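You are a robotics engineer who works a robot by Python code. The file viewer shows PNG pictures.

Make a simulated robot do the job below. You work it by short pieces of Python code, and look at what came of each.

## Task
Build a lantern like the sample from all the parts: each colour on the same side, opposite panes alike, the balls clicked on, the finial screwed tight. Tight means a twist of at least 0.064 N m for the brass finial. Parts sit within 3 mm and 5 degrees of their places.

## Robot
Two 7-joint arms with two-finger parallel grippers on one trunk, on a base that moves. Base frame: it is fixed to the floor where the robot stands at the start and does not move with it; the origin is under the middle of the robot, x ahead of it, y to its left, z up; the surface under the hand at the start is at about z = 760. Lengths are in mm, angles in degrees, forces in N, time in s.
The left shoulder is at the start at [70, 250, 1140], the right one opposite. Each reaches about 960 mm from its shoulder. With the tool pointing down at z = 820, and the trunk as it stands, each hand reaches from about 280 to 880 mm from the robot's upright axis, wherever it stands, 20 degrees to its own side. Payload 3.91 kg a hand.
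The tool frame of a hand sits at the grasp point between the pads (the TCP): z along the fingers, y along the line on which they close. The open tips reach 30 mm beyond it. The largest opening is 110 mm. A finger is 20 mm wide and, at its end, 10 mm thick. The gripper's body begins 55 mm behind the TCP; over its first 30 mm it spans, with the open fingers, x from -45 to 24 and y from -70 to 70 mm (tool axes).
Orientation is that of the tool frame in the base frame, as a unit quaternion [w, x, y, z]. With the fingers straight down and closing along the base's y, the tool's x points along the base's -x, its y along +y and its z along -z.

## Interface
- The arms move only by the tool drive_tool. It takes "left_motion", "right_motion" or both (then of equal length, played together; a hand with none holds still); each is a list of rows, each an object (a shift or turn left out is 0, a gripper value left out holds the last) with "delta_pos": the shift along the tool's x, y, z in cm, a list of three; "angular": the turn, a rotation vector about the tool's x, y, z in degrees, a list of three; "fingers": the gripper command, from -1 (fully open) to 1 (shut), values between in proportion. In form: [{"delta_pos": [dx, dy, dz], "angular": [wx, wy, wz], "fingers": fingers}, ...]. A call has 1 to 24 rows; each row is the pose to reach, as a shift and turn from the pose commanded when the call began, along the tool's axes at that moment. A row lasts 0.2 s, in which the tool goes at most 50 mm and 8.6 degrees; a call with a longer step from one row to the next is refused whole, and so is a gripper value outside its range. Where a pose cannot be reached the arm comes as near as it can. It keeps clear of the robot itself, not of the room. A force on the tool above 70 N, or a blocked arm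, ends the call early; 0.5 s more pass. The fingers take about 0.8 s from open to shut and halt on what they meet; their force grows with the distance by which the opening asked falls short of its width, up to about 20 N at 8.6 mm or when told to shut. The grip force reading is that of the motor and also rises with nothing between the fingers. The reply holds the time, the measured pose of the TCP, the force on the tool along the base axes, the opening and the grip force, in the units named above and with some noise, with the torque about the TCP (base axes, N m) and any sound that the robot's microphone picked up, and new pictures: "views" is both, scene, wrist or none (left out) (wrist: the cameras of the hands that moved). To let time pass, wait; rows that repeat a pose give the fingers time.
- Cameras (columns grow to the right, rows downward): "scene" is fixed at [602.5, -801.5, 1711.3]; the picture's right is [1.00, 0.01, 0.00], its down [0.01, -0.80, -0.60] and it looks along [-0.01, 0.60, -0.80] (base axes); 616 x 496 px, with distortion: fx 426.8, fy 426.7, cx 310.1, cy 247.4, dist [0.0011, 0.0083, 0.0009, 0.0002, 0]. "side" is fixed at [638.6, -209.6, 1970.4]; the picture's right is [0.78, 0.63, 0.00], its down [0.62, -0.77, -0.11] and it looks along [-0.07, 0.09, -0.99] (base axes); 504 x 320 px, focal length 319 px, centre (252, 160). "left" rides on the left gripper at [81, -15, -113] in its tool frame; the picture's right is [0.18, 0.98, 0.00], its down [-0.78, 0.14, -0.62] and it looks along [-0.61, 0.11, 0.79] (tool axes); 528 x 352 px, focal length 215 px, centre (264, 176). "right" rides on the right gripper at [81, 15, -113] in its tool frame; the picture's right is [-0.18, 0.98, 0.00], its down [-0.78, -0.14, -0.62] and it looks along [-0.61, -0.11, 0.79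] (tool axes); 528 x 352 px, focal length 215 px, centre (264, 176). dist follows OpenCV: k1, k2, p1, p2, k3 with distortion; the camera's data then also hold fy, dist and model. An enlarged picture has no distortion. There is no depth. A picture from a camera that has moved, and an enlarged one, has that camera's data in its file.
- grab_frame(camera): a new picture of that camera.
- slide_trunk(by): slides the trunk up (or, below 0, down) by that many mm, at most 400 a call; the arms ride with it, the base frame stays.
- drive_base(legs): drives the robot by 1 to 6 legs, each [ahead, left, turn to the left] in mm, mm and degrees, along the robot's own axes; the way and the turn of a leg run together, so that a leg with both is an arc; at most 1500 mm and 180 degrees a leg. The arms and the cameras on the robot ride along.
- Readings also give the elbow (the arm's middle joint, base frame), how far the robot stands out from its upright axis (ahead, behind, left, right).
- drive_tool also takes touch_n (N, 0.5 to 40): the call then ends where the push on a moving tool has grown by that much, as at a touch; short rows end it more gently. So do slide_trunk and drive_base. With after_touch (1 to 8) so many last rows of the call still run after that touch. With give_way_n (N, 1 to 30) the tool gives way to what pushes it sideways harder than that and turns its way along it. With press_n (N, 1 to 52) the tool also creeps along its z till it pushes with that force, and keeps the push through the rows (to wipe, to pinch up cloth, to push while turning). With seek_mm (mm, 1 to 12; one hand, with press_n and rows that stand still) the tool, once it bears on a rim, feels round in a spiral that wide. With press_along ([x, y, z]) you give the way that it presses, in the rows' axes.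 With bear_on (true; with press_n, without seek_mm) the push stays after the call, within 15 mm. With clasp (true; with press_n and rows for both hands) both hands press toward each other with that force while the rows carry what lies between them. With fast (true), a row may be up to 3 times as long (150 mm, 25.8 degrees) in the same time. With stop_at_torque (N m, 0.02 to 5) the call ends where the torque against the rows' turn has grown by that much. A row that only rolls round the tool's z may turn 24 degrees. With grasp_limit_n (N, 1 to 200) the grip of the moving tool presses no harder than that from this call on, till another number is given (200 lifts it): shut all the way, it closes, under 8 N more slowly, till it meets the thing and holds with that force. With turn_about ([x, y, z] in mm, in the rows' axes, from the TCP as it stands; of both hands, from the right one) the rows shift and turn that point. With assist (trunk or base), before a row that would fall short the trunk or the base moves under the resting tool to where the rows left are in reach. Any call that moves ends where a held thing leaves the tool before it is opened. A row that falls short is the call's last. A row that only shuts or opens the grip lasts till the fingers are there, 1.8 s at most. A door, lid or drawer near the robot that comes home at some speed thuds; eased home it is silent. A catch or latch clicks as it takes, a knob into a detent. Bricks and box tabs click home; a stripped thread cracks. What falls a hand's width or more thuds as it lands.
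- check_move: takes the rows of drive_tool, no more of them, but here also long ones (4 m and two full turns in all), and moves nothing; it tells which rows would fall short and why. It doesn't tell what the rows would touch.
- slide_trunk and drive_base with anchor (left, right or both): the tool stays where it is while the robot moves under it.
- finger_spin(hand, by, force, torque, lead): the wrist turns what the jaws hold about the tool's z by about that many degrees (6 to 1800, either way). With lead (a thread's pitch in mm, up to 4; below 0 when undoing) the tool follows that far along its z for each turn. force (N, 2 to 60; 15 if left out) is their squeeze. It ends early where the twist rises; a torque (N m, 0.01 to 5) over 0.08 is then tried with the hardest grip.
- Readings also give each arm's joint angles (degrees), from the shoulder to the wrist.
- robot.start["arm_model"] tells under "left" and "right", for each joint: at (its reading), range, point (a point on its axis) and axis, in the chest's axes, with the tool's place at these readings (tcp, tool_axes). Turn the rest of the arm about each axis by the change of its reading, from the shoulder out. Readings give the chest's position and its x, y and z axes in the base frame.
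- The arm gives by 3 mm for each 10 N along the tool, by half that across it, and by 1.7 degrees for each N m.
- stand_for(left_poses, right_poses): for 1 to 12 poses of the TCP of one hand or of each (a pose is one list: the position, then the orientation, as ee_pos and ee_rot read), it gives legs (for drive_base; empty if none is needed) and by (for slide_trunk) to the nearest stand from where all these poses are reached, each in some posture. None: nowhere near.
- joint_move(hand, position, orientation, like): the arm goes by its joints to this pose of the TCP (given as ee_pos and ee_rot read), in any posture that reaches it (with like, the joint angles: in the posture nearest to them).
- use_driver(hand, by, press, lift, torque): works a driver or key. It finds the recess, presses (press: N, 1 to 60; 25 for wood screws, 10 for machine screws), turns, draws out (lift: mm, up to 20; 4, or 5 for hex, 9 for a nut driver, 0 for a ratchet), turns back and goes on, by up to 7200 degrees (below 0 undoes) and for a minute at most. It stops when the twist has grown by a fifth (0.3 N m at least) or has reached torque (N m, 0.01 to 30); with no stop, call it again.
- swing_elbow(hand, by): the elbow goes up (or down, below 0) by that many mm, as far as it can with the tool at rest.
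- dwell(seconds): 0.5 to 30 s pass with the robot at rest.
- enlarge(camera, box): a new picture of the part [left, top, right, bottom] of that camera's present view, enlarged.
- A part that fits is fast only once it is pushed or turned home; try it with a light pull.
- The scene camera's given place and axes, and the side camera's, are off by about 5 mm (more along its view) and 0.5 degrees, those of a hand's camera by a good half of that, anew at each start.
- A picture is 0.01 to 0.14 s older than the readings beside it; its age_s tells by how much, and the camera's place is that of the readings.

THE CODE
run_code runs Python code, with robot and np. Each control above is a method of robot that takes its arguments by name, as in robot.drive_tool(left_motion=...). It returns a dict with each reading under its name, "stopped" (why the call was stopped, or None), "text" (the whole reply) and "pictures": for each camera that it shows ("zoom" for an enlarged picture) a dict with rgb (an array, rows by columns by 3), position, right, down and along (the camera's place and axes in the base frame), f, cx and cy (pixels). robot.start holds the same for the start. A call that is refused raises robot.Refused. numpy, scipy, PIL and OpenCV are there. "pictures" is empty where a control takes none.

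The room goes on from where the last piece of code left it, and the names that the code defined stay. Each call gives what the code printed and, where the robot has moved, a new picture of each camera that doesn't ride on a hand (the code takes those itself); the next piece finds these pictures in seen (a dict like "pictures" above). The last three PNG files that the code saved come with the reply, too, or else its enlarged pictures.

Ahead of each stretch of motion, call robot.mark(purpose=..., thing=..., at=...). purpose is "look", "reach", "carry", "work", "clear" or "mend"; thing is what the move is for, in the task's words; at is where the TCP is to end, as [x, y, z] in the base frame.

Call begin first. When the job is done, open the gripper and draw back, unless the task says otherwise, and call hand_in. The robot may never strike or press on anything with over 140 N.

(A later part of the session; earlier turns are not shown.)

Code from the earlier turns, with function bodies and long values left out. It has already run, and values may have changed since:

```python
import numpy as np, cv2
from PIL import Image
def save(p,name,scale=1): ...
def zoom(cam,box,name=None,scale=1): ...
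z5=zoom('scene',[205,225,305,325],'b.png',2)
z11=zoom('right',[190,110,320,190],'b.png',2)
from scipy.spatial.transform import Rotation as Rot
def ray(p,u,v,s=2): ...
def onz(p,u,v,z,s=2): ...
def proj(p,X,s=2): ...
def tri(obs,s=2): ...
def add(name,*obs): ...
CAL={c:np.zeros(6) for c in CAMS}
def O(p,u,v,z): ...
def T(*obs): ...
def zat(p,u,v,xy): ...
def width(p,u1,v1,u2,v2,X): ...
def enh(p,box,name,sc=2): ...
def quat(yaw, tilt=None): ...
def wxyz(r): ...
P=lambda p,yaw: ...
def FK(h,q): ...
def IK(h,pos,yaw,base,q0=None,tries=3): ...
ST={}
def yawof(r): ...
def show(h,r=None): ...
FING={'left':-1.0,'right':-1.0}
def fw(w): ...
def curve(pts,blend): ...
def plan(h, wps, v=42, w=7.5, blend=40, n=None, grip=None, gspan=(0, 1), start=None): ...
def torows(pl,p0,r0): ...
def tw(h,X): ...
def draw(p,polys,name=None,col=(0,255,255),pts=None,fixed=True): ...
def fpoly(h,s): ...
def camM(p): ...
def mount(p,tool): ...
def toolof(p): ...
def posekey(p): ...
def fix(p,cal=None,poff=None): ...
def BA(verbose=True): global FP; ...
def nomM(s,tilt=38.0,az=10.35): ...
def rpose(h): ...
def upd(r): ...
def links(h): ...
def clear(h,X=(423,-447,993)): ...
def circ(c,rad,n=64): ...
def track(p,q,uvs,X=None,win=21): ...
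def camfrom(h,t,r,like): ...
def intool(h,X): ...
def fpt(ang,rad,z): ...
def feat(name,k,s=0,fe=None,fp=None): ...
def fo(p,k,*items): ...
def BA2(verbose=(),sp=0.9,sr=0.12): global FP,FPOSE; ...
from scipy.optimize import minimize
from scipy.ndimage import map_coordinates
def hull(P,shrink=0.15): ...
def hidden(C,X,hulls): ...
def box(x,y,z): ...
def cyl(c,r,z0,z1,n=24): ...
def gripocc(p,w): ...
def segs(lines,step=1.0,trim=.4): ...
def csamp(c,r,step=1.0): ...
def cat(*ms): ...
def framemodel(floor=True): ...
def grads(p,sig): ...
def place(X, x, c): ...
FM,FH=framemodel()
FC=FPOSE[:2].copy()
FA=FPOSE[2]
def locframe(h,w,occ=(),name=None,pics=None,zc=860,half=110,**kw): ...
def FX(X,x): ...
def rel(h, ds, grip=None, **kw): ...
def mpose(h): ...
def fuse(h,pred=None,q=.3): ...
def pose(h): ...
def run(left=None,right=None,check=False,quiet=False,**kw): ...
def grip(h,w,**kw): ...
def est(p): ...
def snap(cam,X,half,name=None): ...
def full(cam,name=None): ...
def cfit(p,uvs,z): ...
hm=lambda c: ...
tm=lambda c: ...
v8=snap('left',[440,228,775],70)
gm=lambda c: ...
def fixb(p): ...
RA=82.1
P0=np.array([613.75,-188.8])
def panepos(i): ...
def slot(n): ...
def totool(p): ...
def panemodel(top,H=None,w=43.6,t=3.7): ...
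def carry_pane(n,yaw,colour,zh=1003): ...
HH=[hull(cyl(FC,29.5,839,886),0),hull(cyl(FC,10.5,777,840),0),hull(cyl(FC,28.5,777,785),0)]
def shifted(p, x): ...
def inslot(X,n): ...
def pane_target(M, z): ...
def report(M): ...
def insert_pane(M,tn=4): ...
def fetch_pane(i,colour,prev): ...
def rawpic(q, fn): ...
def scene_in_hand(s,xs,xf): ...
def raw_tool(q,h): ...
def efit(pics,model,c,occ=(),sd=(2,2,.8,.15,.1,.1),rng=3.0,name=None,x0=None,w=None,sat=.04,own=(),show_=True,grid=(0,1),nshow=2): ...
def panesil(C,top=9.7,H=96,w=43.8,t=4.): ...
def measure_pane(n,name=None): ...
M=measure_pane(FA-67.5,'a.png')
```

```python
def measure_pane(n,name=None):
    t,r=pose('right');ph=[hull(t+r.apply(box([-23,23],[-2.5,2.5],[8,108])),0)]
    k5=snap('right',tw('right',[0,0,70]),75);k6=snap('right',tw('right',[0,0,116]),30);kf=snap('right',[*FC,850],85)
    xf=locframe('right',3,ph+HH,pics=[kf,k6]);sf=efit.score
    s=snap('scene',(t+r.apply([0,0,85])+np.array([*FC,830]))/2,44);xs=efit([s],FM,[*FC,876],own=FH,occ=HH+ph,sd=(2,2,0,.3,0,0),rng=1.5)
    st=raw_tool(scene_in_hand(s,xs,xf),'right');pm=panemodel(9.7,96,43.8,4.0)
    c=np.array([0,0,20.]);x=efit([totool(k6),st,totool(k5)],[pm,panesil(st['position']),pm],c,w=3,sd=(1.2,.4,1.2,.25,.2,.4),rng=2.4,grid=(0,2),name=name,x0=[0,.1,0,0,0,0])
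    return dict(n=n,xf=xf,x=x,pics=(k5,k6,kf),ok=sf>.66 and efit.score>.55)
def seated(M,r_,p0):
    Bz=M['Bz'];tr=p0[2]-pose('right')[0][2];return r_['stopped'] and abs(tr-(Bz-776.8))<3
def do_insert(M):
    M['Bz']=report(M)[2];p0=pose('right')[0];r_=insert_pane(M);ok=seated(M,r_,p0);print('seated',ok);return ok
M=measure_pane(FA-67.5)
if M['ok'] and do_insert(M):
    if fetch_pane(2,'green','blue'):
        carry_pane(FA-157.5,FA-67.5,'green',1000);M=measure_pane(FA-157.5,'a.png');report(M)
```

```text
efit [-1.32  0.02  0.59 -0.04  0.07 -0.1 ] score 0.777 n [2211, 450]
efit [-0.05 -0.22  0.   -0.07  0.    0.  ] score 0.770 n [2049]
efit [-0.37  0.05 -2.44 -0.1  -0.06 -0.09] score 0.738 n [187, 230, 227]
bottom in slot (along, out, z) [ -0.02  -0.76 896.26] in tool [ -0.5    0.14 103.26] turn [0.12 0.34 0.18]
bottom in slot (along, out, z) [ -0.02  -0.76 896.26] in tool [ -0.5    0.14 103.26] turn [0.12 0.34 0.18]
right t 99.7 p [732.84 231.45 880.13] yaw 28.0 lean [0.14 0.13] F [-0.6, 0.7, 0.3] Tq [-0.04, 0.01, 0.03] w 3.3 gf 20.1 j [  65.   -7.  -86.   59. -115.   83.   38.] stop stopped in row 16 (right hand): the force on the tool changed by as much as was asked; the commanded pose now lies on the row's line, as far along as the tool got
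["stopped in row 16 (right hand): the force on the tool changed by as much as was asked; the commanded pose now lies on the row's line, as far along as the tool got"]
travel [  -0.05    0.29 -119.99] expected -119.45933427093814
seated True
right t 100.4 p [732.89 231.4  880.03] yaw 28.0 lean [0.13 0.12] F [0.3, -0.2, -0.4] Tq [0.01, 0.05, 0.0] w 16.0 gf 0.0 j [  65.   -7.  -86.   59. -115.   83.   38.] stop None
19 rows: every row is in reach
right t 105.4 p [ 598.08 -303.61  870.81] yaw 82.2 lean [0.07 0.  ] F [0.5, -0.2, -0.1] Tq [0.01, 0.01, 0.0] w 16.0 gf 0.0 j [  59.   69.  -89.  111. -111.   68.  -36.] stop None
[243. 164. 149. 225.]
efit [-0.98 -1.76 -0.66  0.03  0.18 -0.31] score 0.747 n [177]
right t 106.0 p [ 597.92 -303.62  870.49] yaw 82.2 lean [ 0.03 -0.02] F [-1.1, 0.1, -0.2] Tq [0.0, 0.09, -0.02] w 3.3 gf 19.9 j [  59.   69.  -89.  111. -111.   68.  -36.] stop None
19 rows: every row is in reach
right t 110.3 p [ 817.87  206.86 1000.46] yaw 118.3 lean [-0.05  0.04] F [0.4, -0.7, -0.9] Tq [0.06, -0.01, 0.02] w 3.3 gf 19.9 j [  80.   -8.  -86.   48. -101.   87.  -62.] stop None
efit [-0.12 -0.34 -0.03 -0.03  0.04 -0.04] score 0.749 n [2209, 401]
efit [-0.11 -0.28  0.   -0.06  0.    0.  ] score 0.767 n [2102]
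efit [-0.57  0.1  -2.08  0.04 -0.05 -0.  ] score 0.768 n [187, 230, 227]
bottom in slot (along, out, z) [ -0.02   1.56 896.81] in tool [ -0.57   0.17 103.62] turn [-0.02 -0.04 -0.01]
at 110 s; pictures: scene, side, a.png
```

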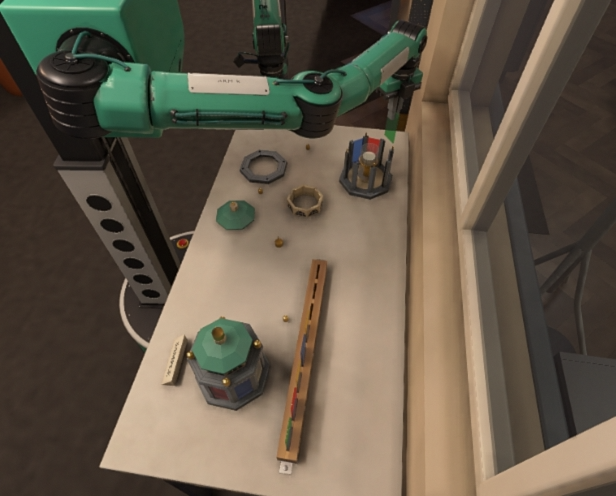

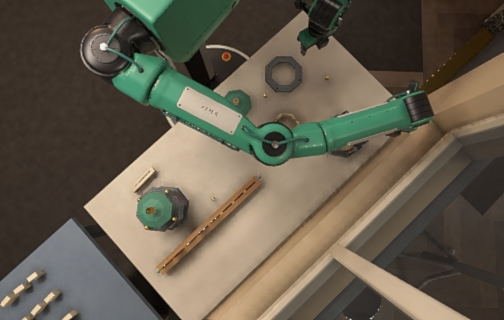

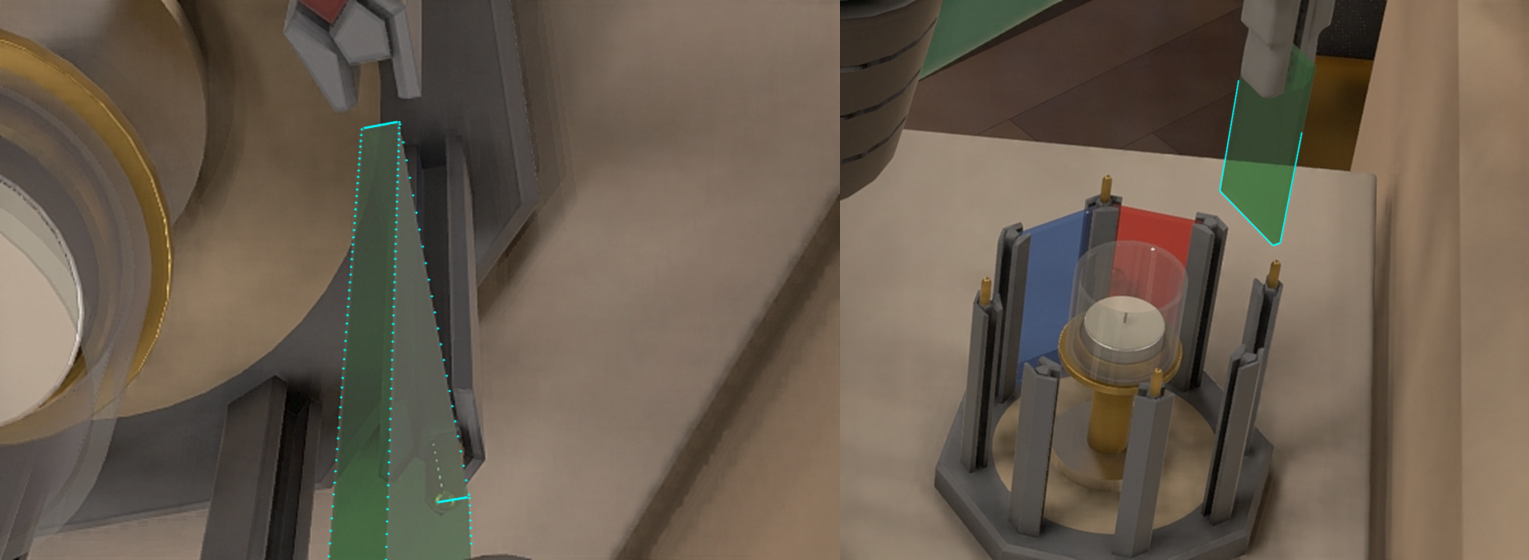

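```python
P0=P0+[-1.0,0]
if M['ok'] and do_insert(M):
    if fetch_pane(3,'yellow','green'):
        carry_pane(FA+157.5,FA-112.5,'yellow',1000);M=measure_pane(FA+157.5,'a.png');report(M)
```

```text
bottom in slot (along, out, z) [ -0.02   1.56 896.81] in tool [ -0.57   0.17 103.62] turn [-0.02 -0.04 -0.01]
bottom in slot (along, out, z) [ -0.02   1.56 896.81] in tool [ -0.57   0.17 103.62] turn [-0.02 -0.04 -0.01]
right t 116.1 p [816.84 207.62 881.31] yaw 118.4 lean [-0.09 -0.07] F [-1.5, -0.9, 2.1] Tq [-0.06, -0.02, -0.02] w 3.3 gf 20.0 j [  71.  -13.  -90.   35. -104.   77.  -68.] stop stopped in row 16 (right hand): the force on the tool changed by as much as was asked; the commanded pose now lies on the row's line, as far along as the tool got
["stopped in row 16 (right hand): the force on the tool changed by as much as was asked; the commanded pose now lies on the row's line, as far along as the tool got"]
travel [  -1.03    0.77 -119.14] expected -120.00861286710892
seated True
right t 117.3 p [816.59 206.29 881.45] yaw 118.4 lean [-0.13 -0.1 ] F [-0.7, 0.4, -0.3] Tq [-0.02, -0.01, 0.0] w 16.1 gf 0.1 j [  71.  -13.  -90.   36. -104.   77.  -68.] stop None
20 rows: every row is in reach
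right t 122.4 p [ 588.74 -360.82  869.93] yaw 82.1 lean [0.13 0.18] F [1.1, 0.3, 0.7] Tq [0.0, -0.03, 0.05] w 16.1 gf 0.0 j [  62.   75.  -93.  109. -108.   64.  -44.] stop None
[277. 185. 142. 183.]
efit [-2.78  0.46 -0.58 -0.27  0.28 -0.09] score 0.601 n [177]
right t 122.9 p [ 588.43 -360.89  869.21] yaw 82.1 lean [0.15 0.24] F [0.4, 0.6, -0.6] Tq [0.0, 0.0, 0.01] w 3.1 gf 20.0 j [  62.   75.  -93.  109. -108.   64.  -44.] stop None
19 rows: every row is in reach
right t 127.9 p [821.21 158.24 999.55] yaw 73.4 lean [0.06 0.02] F [0.3, 0.1, 0.1] Tq [0.01, 0.0, -0.03] w 3.1 gf 19.8 j [  79.   -1.  -85.   56. -102.   88.  -16.] stop None
efit [ 0.2  -0.35  0.72 -0.11  0.02 -0.03] score 0.746 n [2211, 419]
efit [-0.09 -0.42  0.   -0.05  0.    0.  ] score 0.755 n [2123]
efit [-0.06  0.04 -2.99 -0.13 -0.03 -0.27] score 0.715 n [187, 230, 227]
bottom in slot (along, out, z) [ -1.03  -0.33 896.09] in tool [ -0.46   0.09 102.71] turn [0.06 0.25 0.35]
at 128 s; pictures: scene, side, a.png
```

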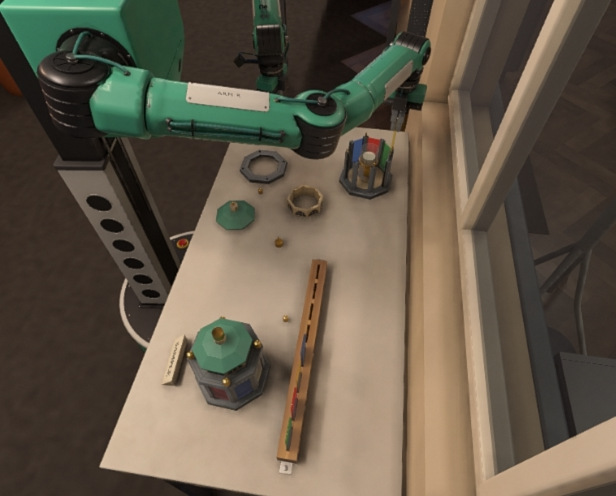

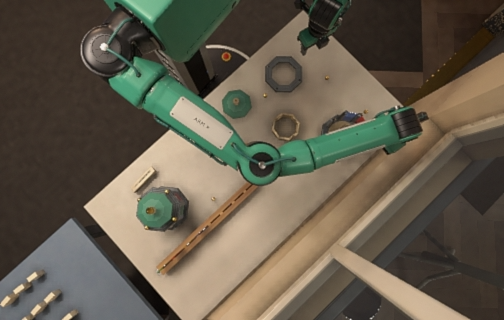

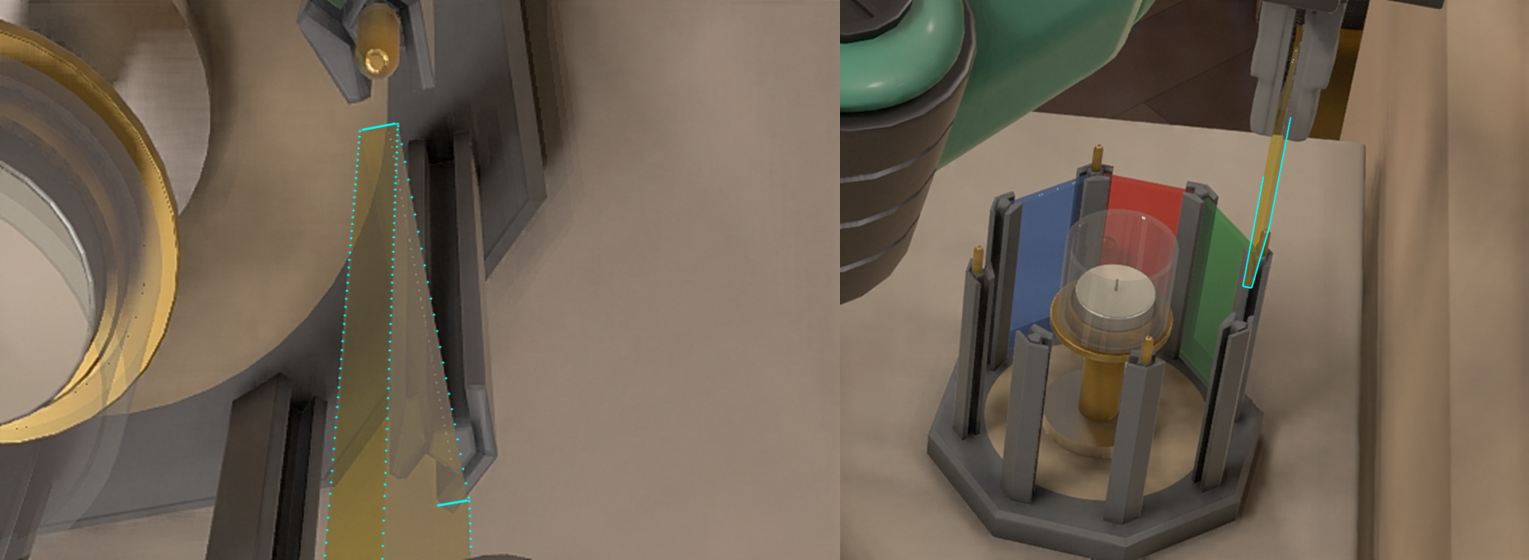

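```python
if M['ok'] and do_insert(M):
    if fetch_pane(4,'blue','yellow'):
        print(ST['right_elbow'])
        carry_pane(FA+112.5,FA-157.5,'blue',1000);M=measure_pane(FA+112.5,'a.png');report(M)
```

```text
bottom in slot (along, out, z) [ -1.03  -0.33 896.09] in tool [ -0.46   0.09 102.71] turn [0.06 0.25 0.35]
bottom in slot (along, out, z) [ -1.03  -0.33 896.09] in tool [ -0.46   0.09 102.71] turn [0.06 0.25 0.35]
right t 133.7 p [822.14 159.31 878.93] yaw 73.1 lean [0.05 0.05] F [-0.4, 0.7, 0.7] Tq [0.08, 0.03, 0.06] w 3.1 gf 19.7 j [  70.   -5.  -89.   45. -106.   78.  -21.] stop stopped in row 16 (right hand): the force on the tool changed by as much as was asked; the commanded pose now lies on the row's line, as far along as the tool got
["stopped in row 16 (right hand): the force on the tool changed by as much as was asked; the commanded pose now lies on the row's line, as far along as the tool got"]
travel [   0.93    1.08 -120.62] expected -119.29237827226336
seated True
right t 134.5 p [822.34 159.28 878.78] yaw 73.1 lean [0.03 0.03] F [-0.4, 0.5, 0.3] Tq [0.04, 0.03, 0.02] w 16.0 gf 0.1 j [  70.   -5.  -89.   45. -106.   78.  -21.] stop None
20 rows: every row is in reach
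right t 139.6 p [ 580.58 -418.46  870.61] yaw 82.0 lean [0.1  0.16] F [0.3, 0.8, -0.4] Tq [0.01, -0.03, 0.02] w 16.0 gf 0.0 j [  60.   80.  -92.  105. -104.   61.  -53.] stop None
[303. 208. 138. 155.]
efit [-0.4   1.46 -1.12 -0.33  0.13 -0.53] score 0.762 n [177]
right t 140.4 p [ 580.17 -418.55  870.73] yaw 81.9 lean [0.18 0.21] F [1.9, -0.4, -0.1] Tq [-0.04, -0.12, 0.0] w 3.1 gf 20.2 j [  60.   80.  -92.  105. -104.   61.  -53.] stop None
[283.0, -558.8, 1244.8]
20 rows: every row is in reach
right t 145.4 p [791.75 122.24 999.  ] yaw 28.4 lean [ 0.09 -0.09] F [0.5, -0.3, -0.6] Tq [0.02, 0.01, 0.0] w 3.1 gf 20.1 j [  78.    7.  -85.   69. -103.   89.   34.] stop None
efit [ 0.49  0.41  1.36 -0.24  0.03 -0.05] score 0.736 n [2211, 400]
efit [-0.13 -0.56  0.   -0.05  0.    0.  ] score 0.711 n [1934]
efit [-0.62  0.   -1.96 -0.06 -0.08 -0.04] score 0.764 n [187, 230, 227]
bottom in slot (along, out, z) [ -1.19   0.67 893.91] in tool [ -0.67   0.13 103.74] turn [0.21 0.06 0.43]
at 145 s; pictures: scene, side, a.png
```

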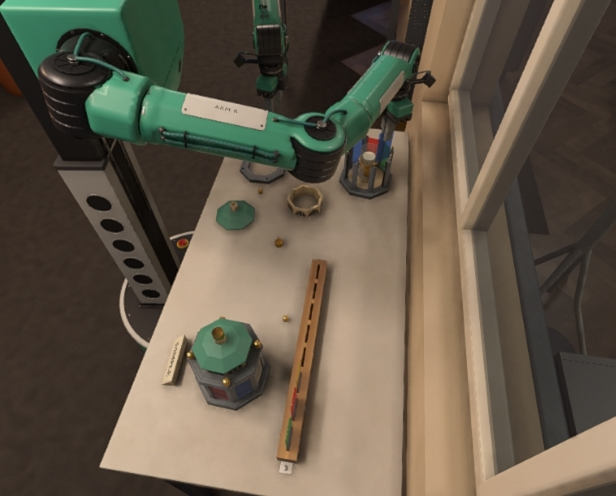

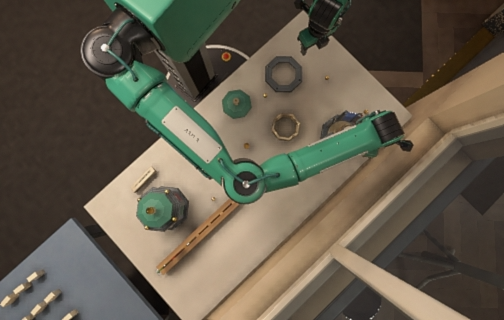

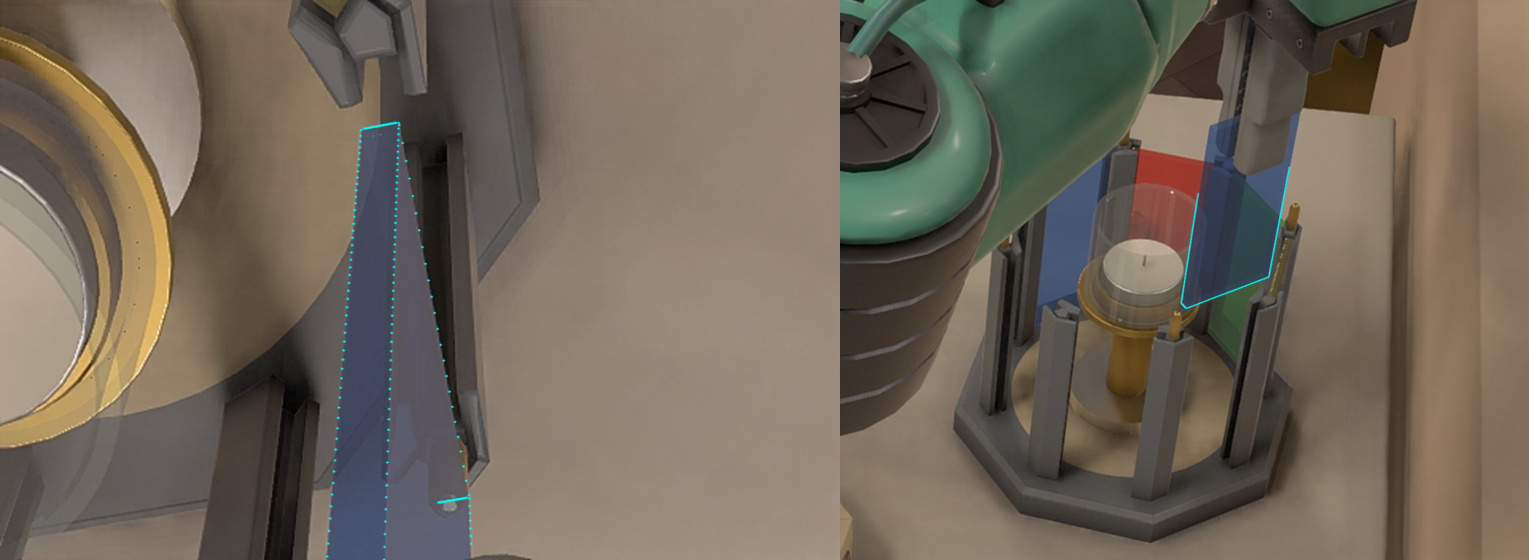

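```python
P0=P0+[.7,0]
if M['ok'] and do_insert(M):
    if fetch_pane(5,'yellow','blue'):
        print(ST['right_elbow'])
        carry_pane(FA-22.5,FA-112.5,'yellow',1001);M=measure_pane(FA-22.5,'a.png');report(M)
```

```text
bottom in slot (along, out, z) [ -1.19   0.67 893.91] in tool [ -0.67   0.13 103.74] turn [0.21 0.06 0.43]
bottom in slot (along, out, z) [ -1.19   0.67 893.91] in tool [ -0.67   0.13 103.74] turn [0.21 0.06 0.43]
right t 151.0 p [791.73 123.5  880.96] yaw 28.2 lean [0.03 0.2 ] F [0.6, -0.2, 0.3] Tq [-0.03, -0.04, 0.03] w 3.1 gf 20.4 j [  70.    4.  -89.   61. -108.   80.   30.] stop stopped in row 16 (right hand): the force on the tool changed by as much as was asked; the commanded pose now lies on the row's line, as far along as the tool got
["stopped in row 16 (right hand): the force on the tool changed by as much as was asked; the commanded pose now lies on the row's line, as far along as the tool got"]
travel [  -0.01    1.25 -118.05] expected -117.11384749029503
seated True
right t 151.6 p [791.31 124.11 881.24] yaw 28.2 lean [0.   0.13] F [-0.1, -0.3, 0.1] Tq [0.02, -0.02, 0.0] w 16.1 gf 0.0 j [  70.    4.  -89.   61. -108.   80.   30.] stop None
21 rows: every row is in reach
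right t 156.8 p [ 571.8  -475.69  871.18] yaw 82.0 lean [-0.09  0.09] F [0.1, 0.2, -0.6] Tq [-0.04, -0.03, 0.01] w 16.1 gf 0.0 j [  60.   84.  -92.  101. -100.   60.  -62.] stop None
[321. 230. 145. 147.]
efit [ 0.03  3.13 -0.31 -0.   -0.07 -0.23] score 0.677 n [177]
off
at 157 s; pictures: scene, side, a.png
```

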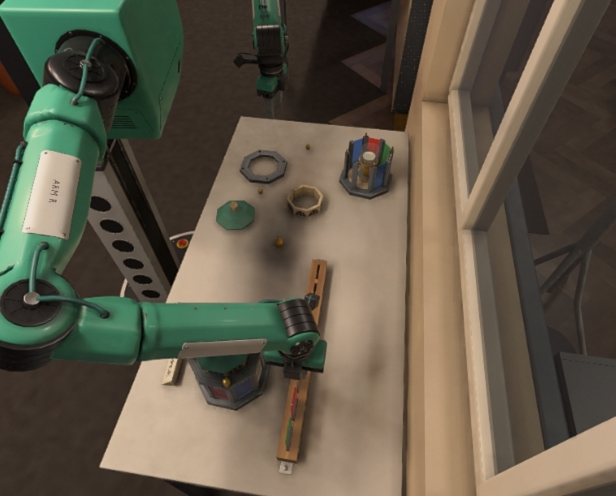

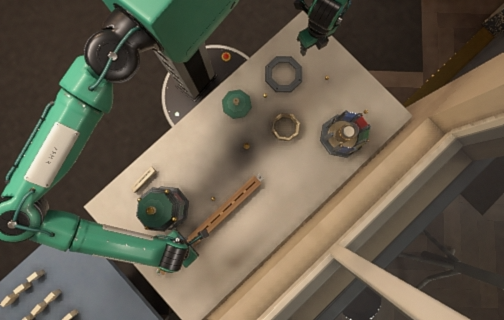

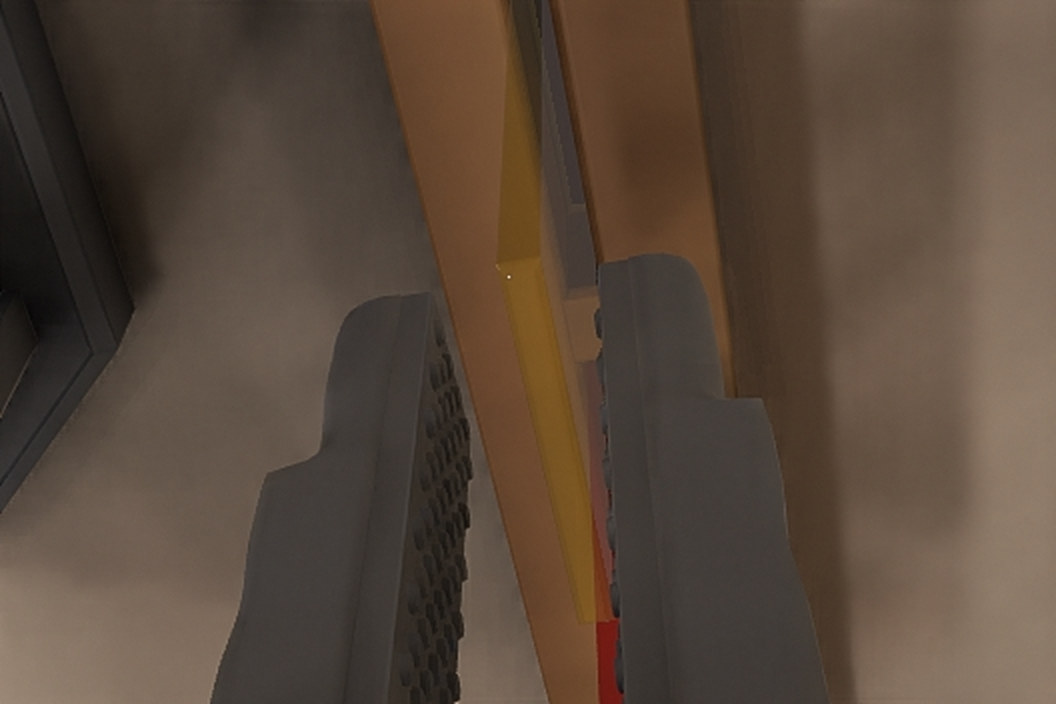

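```python
def centre_close(dy):
    p,r=pose('right');f0=FING['right']
    pl=[(p+r.apply([0,dy*a,0]),r,f) for a,f in[(.6,f0),(1,fw(9)),(1,1),(1,1),(1,1)]]
    run(right=pl);return 2<ST['right_grip_width']<5
if centre_close(3.0):
    carry_pane(FA-22.5,FA-112.5,'yellow',1001);M=measure_pane(FA-22.5,'a.png');report(M)
```

```text
right t 158.3 p [ 574.27 -475.89  871.14] yaw 82.0 lean [-0.16  0.12] F [0.7, -0.4, 0.7] Tq [-0.01, -0.03, 0.01] w 3.1 gf 20.3 j [  60.   83.  -92.  100. -100.   60.  -62.] stop None
22 rows: every row is in reach
right t 163.8 p [ 704.46  194.55 1000.59] yaw 73.2 lean [ 0.01 -0.04] F [-0.4, 1.1, -0.7] Tq [0.01, 0.0, 0.01] w 3.1 gf 20.0 j [  78.    2.  -88.   79. -102.   89.    4.] stop None
efit [-0.8   0.55  0.23  0.07  0.01 -0.04] score 0.717 n [2193, 426]
efit [-0.16 -0.41  0.   -0.03  0.    0.  ] score 0.733 n [2086]
efit [-0.7   0.07 -1.62 -0.07 -0.09  0.04] score 0.716 n [187, 230, 227]
bottom in slot (along, out, z) [  0.7   -2.18 896.32] in tool [ -0.65   0.2  104.08] turn [ 0.07  0.03 -0.12]
at 164 s; pictures: scene, side, a.png
```

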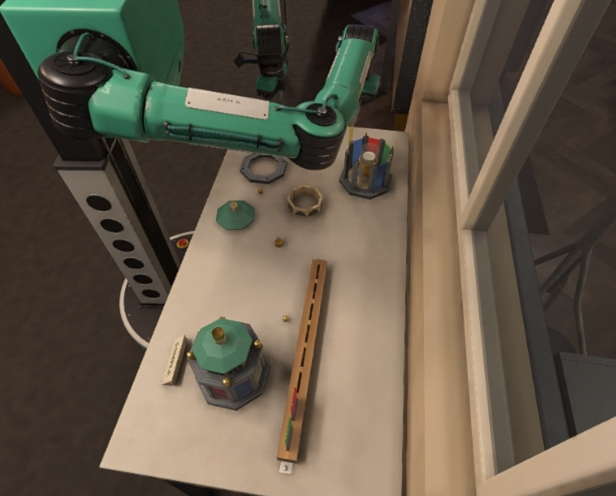

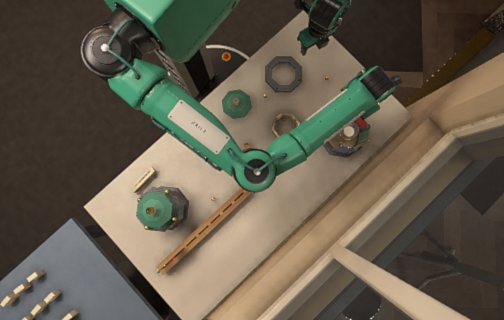

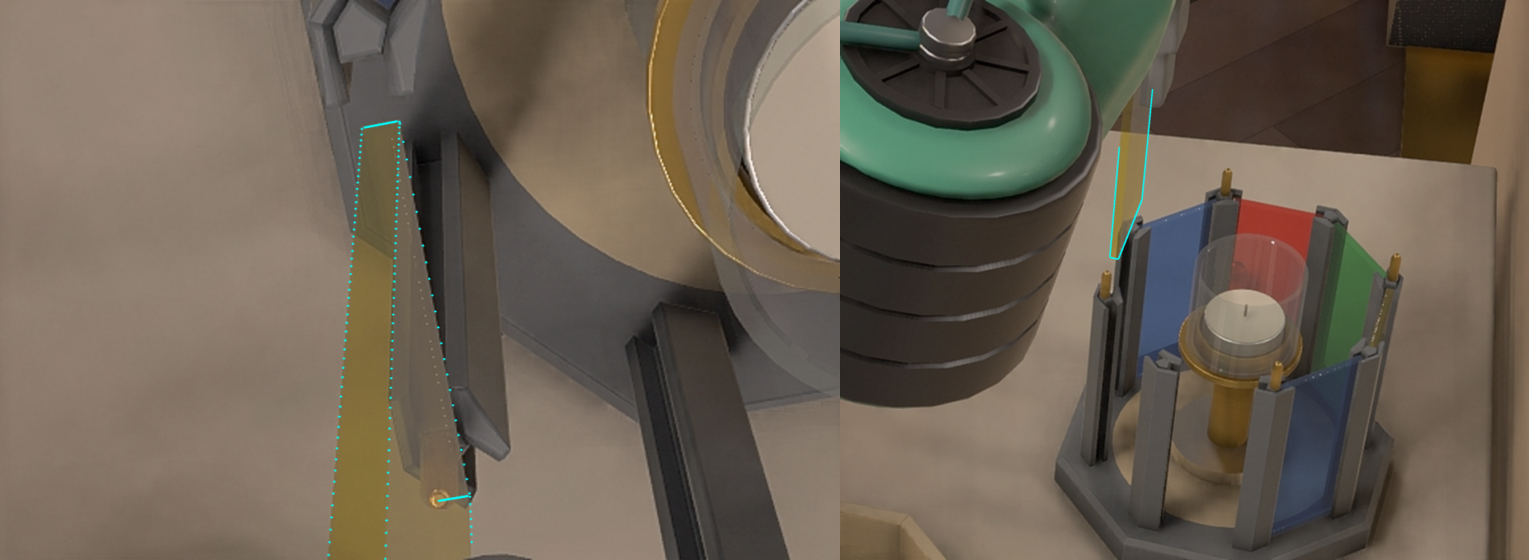

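```python
P0=P0+[2.5,0]
def fetch_pane(i,colour,prev):
    robot.mark(purpose='clear',thing=prev+' pane',at=[*pose('right')[0][:2],935])
    grip('right',16)
    robot.mark(purpose='reach',thing=colour+' pane',at=[*panepos(i),871.3])
    p,r=pose('right');tg=panepos(i)
    pr=plan('right',[([p[0],p[1],912],'h'),([p[0],p[1],955],None),([*tg,950],RA),([*tg,871.3],RA)],blend=[3,35,45],grip=18)
    c=run(right=pr,check=True)
    if 'every row' not in c['text']: return False
    r_=run(right=pr);print(clear('right'))
    if r_['stopped']: return False
    kk=snap('right',tw('right',[0,0,30]),50);x=efit([totool(kk)],tuple(a[panemodel(9.7,96,43.8,4)[0][:,2]<70] for a in panemodel(9.7,96,43.8,4)),[0,0,20],w=18,sd=(1.5,3,.5,.3,.3,.3),rng=4.2)
    if abs(x[1])>4.5 or abs(x[0])>3.5 or efit.score<.55: save(kk,'a.png',2);print('off');return False
    if abs(x[1])>1.3: return centre_close(x[1])
    grip('right',0);return 2<ST['right_grip_width']<5
if M['ok'] and do_insert(M):
    if fetch_pane(6,'red','yellow'):
        print(ST['right_elbow'])
        carry_pane(FA+67.5,FA-22.5,'red',1001);M=measure_pane(FA+67.5,'a.png');report(M)
```

```text
bottom in slot (along, out, z) [  0.7   -2.18 896.32] in tool [ -0.65   0.2  104.08] turn [ 0.07  0.03 -0.12]
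bottom in slot (along, out, z) [  0.7   -2.18 896.32] in tool [ -0.65   0.2  104.08] turn [ 0.07  0.03 -0.12]
right t 169.5 p [702.75 194.77 883.12] yaw 73.1 lean [-0.08 -0.07] F [0.2, -0.6, -0.5] Tq [0.03, 0.01, 0.0] w 3.1 gf 19.3 j [  70.    0.  -94.   72. -108.   80.    1.] stop stopped in row 16 (right hand): the force on the tool changed by as much as was asked; the commanded pose now lies on the row's line, as far along as the tool got
["stopped in row 16 (right hand): the force on the tool changed by as much as was asked; the commanded pose now lies on the row's line, as far along as the tool got"]
travel [  -1.71    0.23 -117.47] expected -119.5189146419466
seated True
right t 170.1 p [703.12 194.81 882.89] yaw 73.2 lean [-0.1  -0.09] F [-0.5, 0.4, -0.3] Tq [-0.01, 0.0, 0.01] w 16.2 gf 0.0 j [  70.    0.  -94.   71. -108.   80.    0.] stop None
23 rows: every row is in reach
right t 175.8 p [ 568.47 -532.38  870.78] yaw 82.2 lean [-0.03  0.19] F [-0.1, -0.2, 0.9] Tq [0.0, 0.01, 0.01] w 17.4 gf 0.0 j [ 64.  85. -96.  93. -94.  58. -72.] stop None
[329. 245. 165. 166.]
efit [-2.3  -3.32 -0.95  0.14 -0.05 -0.56] score 0.779 n [177]
right t 177.0 p [ 565.01 -531.96  870.52] yaw 82.2 lean [-0.05  0.09] F [-0.4, 0.3, 0.7] Tq [0.02, 0.04, -0.02] w 3.1 gf 20.0 j [ 64.  85. -96.  94. -95.  58. -72.] stop None
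[253.2, -562.5, 1258.1]
22 rows: every row is in reach
right t 182.6 p [ 745.42  117.5  1001.02] yaw 163.1 lean [0.09 0.11] F [-0.1, -0.1, -0.3] Tq [0.01, 0.0, 0.01] w 3.1 gf 19.8 j [ 80.  11. -90.  81. -99.  86. -93.] stop None
efit [-0.83  0.49  0.08  0.05 -0.05  0.02] score 0.671 n [2220, 441]
efit [-0.17 -0.54  0.    0.01  0.    0.  ] score 0.692 n [2040]
efit [-2.02  0.11 -2.57  0.03 -0.   -0.3 ] score 0.750 n [187, 230, 227]
bottom in slot (along, out, z) [  4.05  -0.01 897.76] in tool [ -2.47   0.11 103.13] turn [ 0.19  0.36 -0.25]
at 183 s; pictures: scene, side, a.png
```

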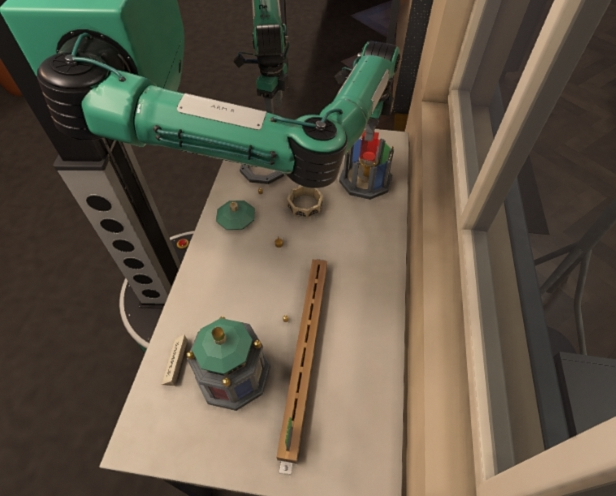

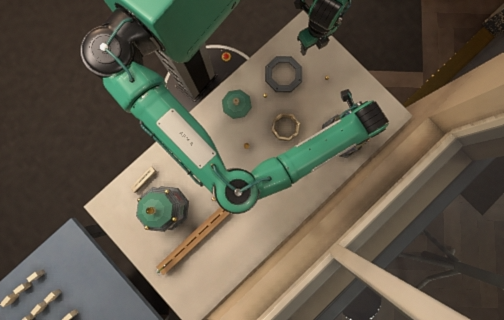

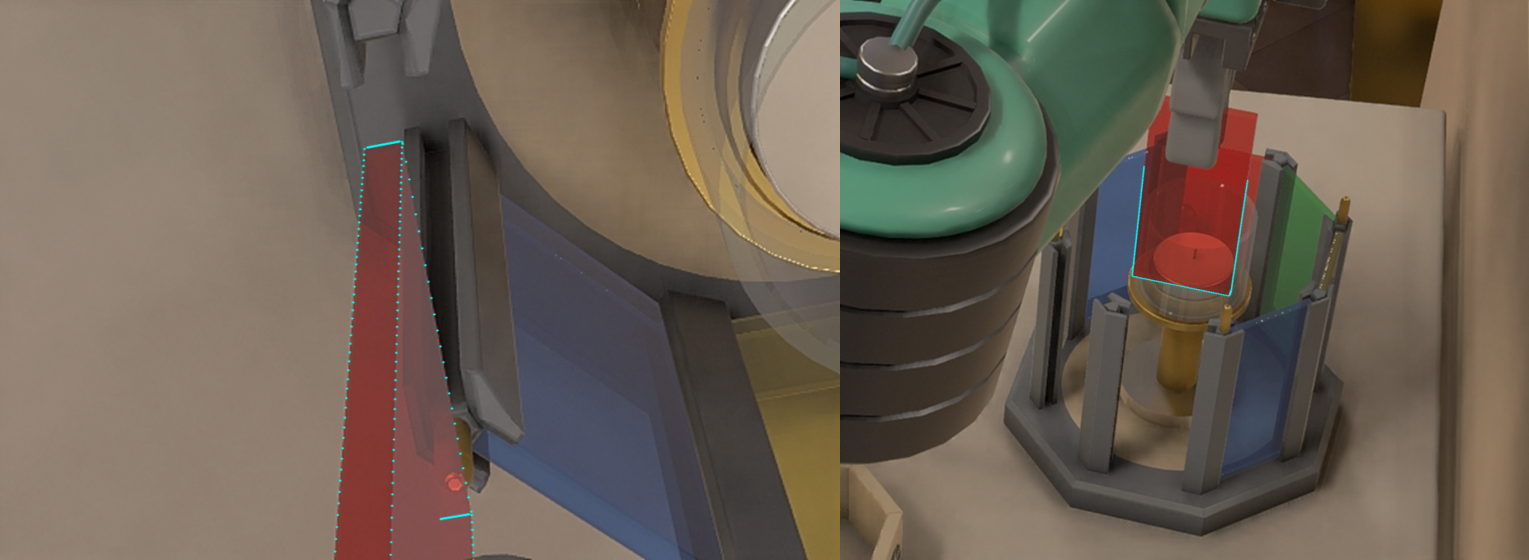

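```python
P0=np.array([613.5,-188.8])
def insert_pane(M,tn=4):
    Bn=report(M);a,Rt,b=pane_target(M,min(Bn[2]-2,894));e,_,_=pane_target(M,773.5)
    p0,r0=pose('right');pl=plan('right',[(e,Rt)],v=9,start=(a,Rt))
    r_=run(right=[(a,Rt,1.0)]+pl,touch_n=tn);print('travel',pose('right')[0]-p0,'expected',776.8-Bn[2]);return r_
if M['ok'] and do_insert(M):
    if fetch_pane(7,'green','red'):
        print(ST['right_elbow'])
        carry_pane(FA+22.5,FA-67.5,'green',1001);M=measure_pane(FA+22.5,'a.png');report(M)
```

```text
bottom in slot (along, out, z) [  4.05  -0.01 897.76] in tool [ -2.47   0.11 103.13] turn [ 0.19  0.36 -0.25]
bottom in slot (along, out, z) [  4.05  -0.01 897.76] in tool [ -2.47   0.11 103.13] turn [ 0.19  0.36 -0.25]
right t 188.4 p [742.82 118.12 880.6 ] yaw 163.2 lean [-0.5  -0.09] F [-0.3, 0.0, 0.4] Tq [0.01, -0.01, -0.01] w 3.1 gf 19.9 j [  72.    8.  -95.   73. -105.   78.  -96.] stop stopped in row 17 (right hand): the force on the tool changed by as much as was asked; the commanded pose now lies on the row's line, as far along as the tool got
["stopped in row 17 (right hand): the force on the tool changed by as much as was asked; the commanded pose now lies on the row's line, as far along as the tool got"]
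travel [  -2.59    0.63 -120.42] expected -120.95679975461474
seated True
right t 189.0 p [742.78 118.04 880.55] yaw 163.2 lean [-0.52 -0.13] F [-0.8, -1.0, 0.6] Tq [0.05, 0.0, -0.02] w 16.3 gf 0.1 j [  72.    8.  -95.   73. -105.   78.  -96.] stop None
23 rows: every row is in reach
right t 194.7 p [ 559.52 -591.34  870.91] yaw 82.4 lean [0.03 0.08] F [0.4, -0.4, -0.6] Tq [-0.02, 0.0, -0.01] w 16.9 gf 0.1 j [ 59.  86. -91.  86. -89.  58. -83.] stop None
[333. 260. 194. 198.]
efit [-0.31 -3.9  -0.6   0.43  0.09 -0.4 ] score 0.767 n [177]
right t 195.9 p [ 556.24 -590.77  870.73] yaw 82.3 lean [0.01 0.15] F [0.0, 0.1, -0.3] Tq [0.0, -0.01, 0.02] w 2.9 gf 20.2 j [ 59.  87. -91.  86. -89.  58. -83.] stop None
[242.4, -567.6, 1262.3]
24 rows: every row is in reach
right t 201.9 p [ 708.82  147.04 1000.4 ] yaw 118.3 lean [ 0.11 -0.03] F [0.7, -0.2, 0.1] Tq [0.0, 0.01, -0.01] w 2.9 gf 20.7 j [  78.    9.  -88.   85. -102.   89.  -42.] stop None
efit [-0.56  0.57  0.95 -0.04  0.01  0.07] score 0.669 n [2217, 448]
efit [-0.12 -0.51  0.   -0.04  0.    0.  ] score 0.723 n [2032]
efit [-0.8  -0.04 -1.49 -0.05 -0.13 -0.01] score 0.675 n [187, 230, 227]
bottom in slot (along, out, z) [  2.54  -0.78 895.19] in tool [ -0.82   0.16 104.21] turn [0.27 0.14 0.1 ]
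at 202 s; pictures: scene, side, a.png
```

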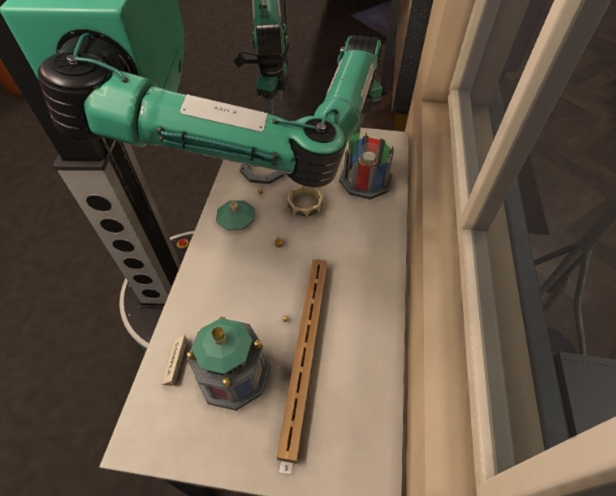

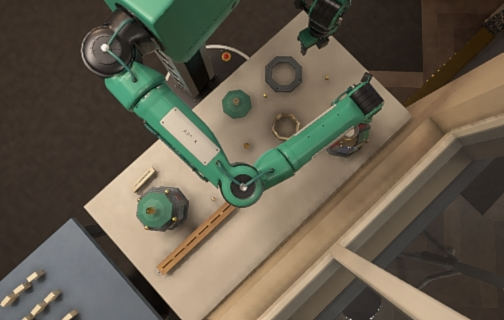

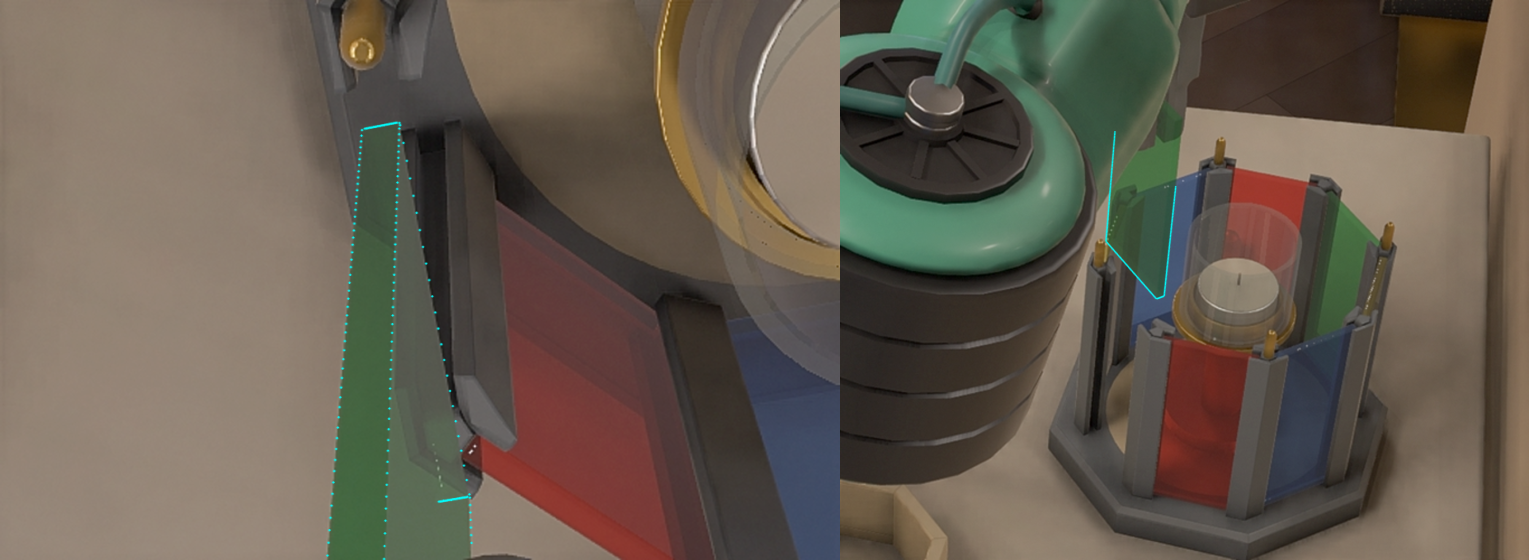

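```python
b0=T((z11,264,92),(z5,923,922));print(b0)
if M['ok'] and do_insert(M):
    robot.mark(purpose='clear',thing='green pane',at=[537,-312,860])
    grip('right',16)
    p,r=pose('right')
    pr=plan('right',[([p[0],p[1],912],'h'),([p[0],p[1],950],None),([537,-312,920],None),([537,-312,860],150)],blend=[3,30,45],grip=30,gspan=(.3,1))
    run(right=pr);print(clear('right'))
    s=snap('scene',[*FC,840],35,'a.png');s2=snap('side',[*FC,860],28,'b.png');save(v8,'c.png',2)
```

```text
(array([ 536.21, -312.62,  776.58]), array([0.5, 0.5]))
bottom in slot (along, out, z) [  2.54  -0.78 895.19] in tool [ -0.82   0.16 104.21] turn [0.27 0.14 0.1 ]
bottom in slot (along, out, z) [  2.54  -0.78 895.19] in tool [ -0.82   0.16 104.21] turn [0.27 0.14 0.1 ]
right t 207.7 p [707.21 148.69 881.38] yaw 118.3 lean [-0.14 -0.1 ] F [1.5, -0.7, 0.3] Tq [0.06, -0.01, -0.02] w 2.9 gf 20.1 j [  70.    6.  -94.   77. -108.   80.  -45.] stop stopped in row 17 (right hand): the force on the tool changed by as much as was asked; the commanded pose now lies on the row's line, as far along as the tool got
["stopped in row 17 (right hand): the force on the tool changed by as much as was asked; the commanded pose now lies on the row's line, as far along as the tool got"]
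travel [  -1.6     1.66 -119.02] expected -118.38588162609653
seated True
right t 208.9 p [707.02 149.42 881.62] yaw 118.3 lean [-0.17 -0.12] F [0.3, 1.0, -0.6] Tq [0.01, -0.03, 0.0] w 16.2 gf 0.0 j [  70.    6.  -94.   77. -108.   80.  -45.] stop None
right t 213.5 p [ 535.9  -311.32  859.69] yaw 150.1 lean [-0.04  0.08] F [0.4, -0.1, -0.5] Tq [-0.01, -0.01, 0.01] w 30.3 gf 0.0 j [  65.   75. -103.  119. -115.   62.  -99.] stop None
[281. 183. 133. 173.]
at 214 s; pictures: scene, side, a.png, b.png, c.png
```

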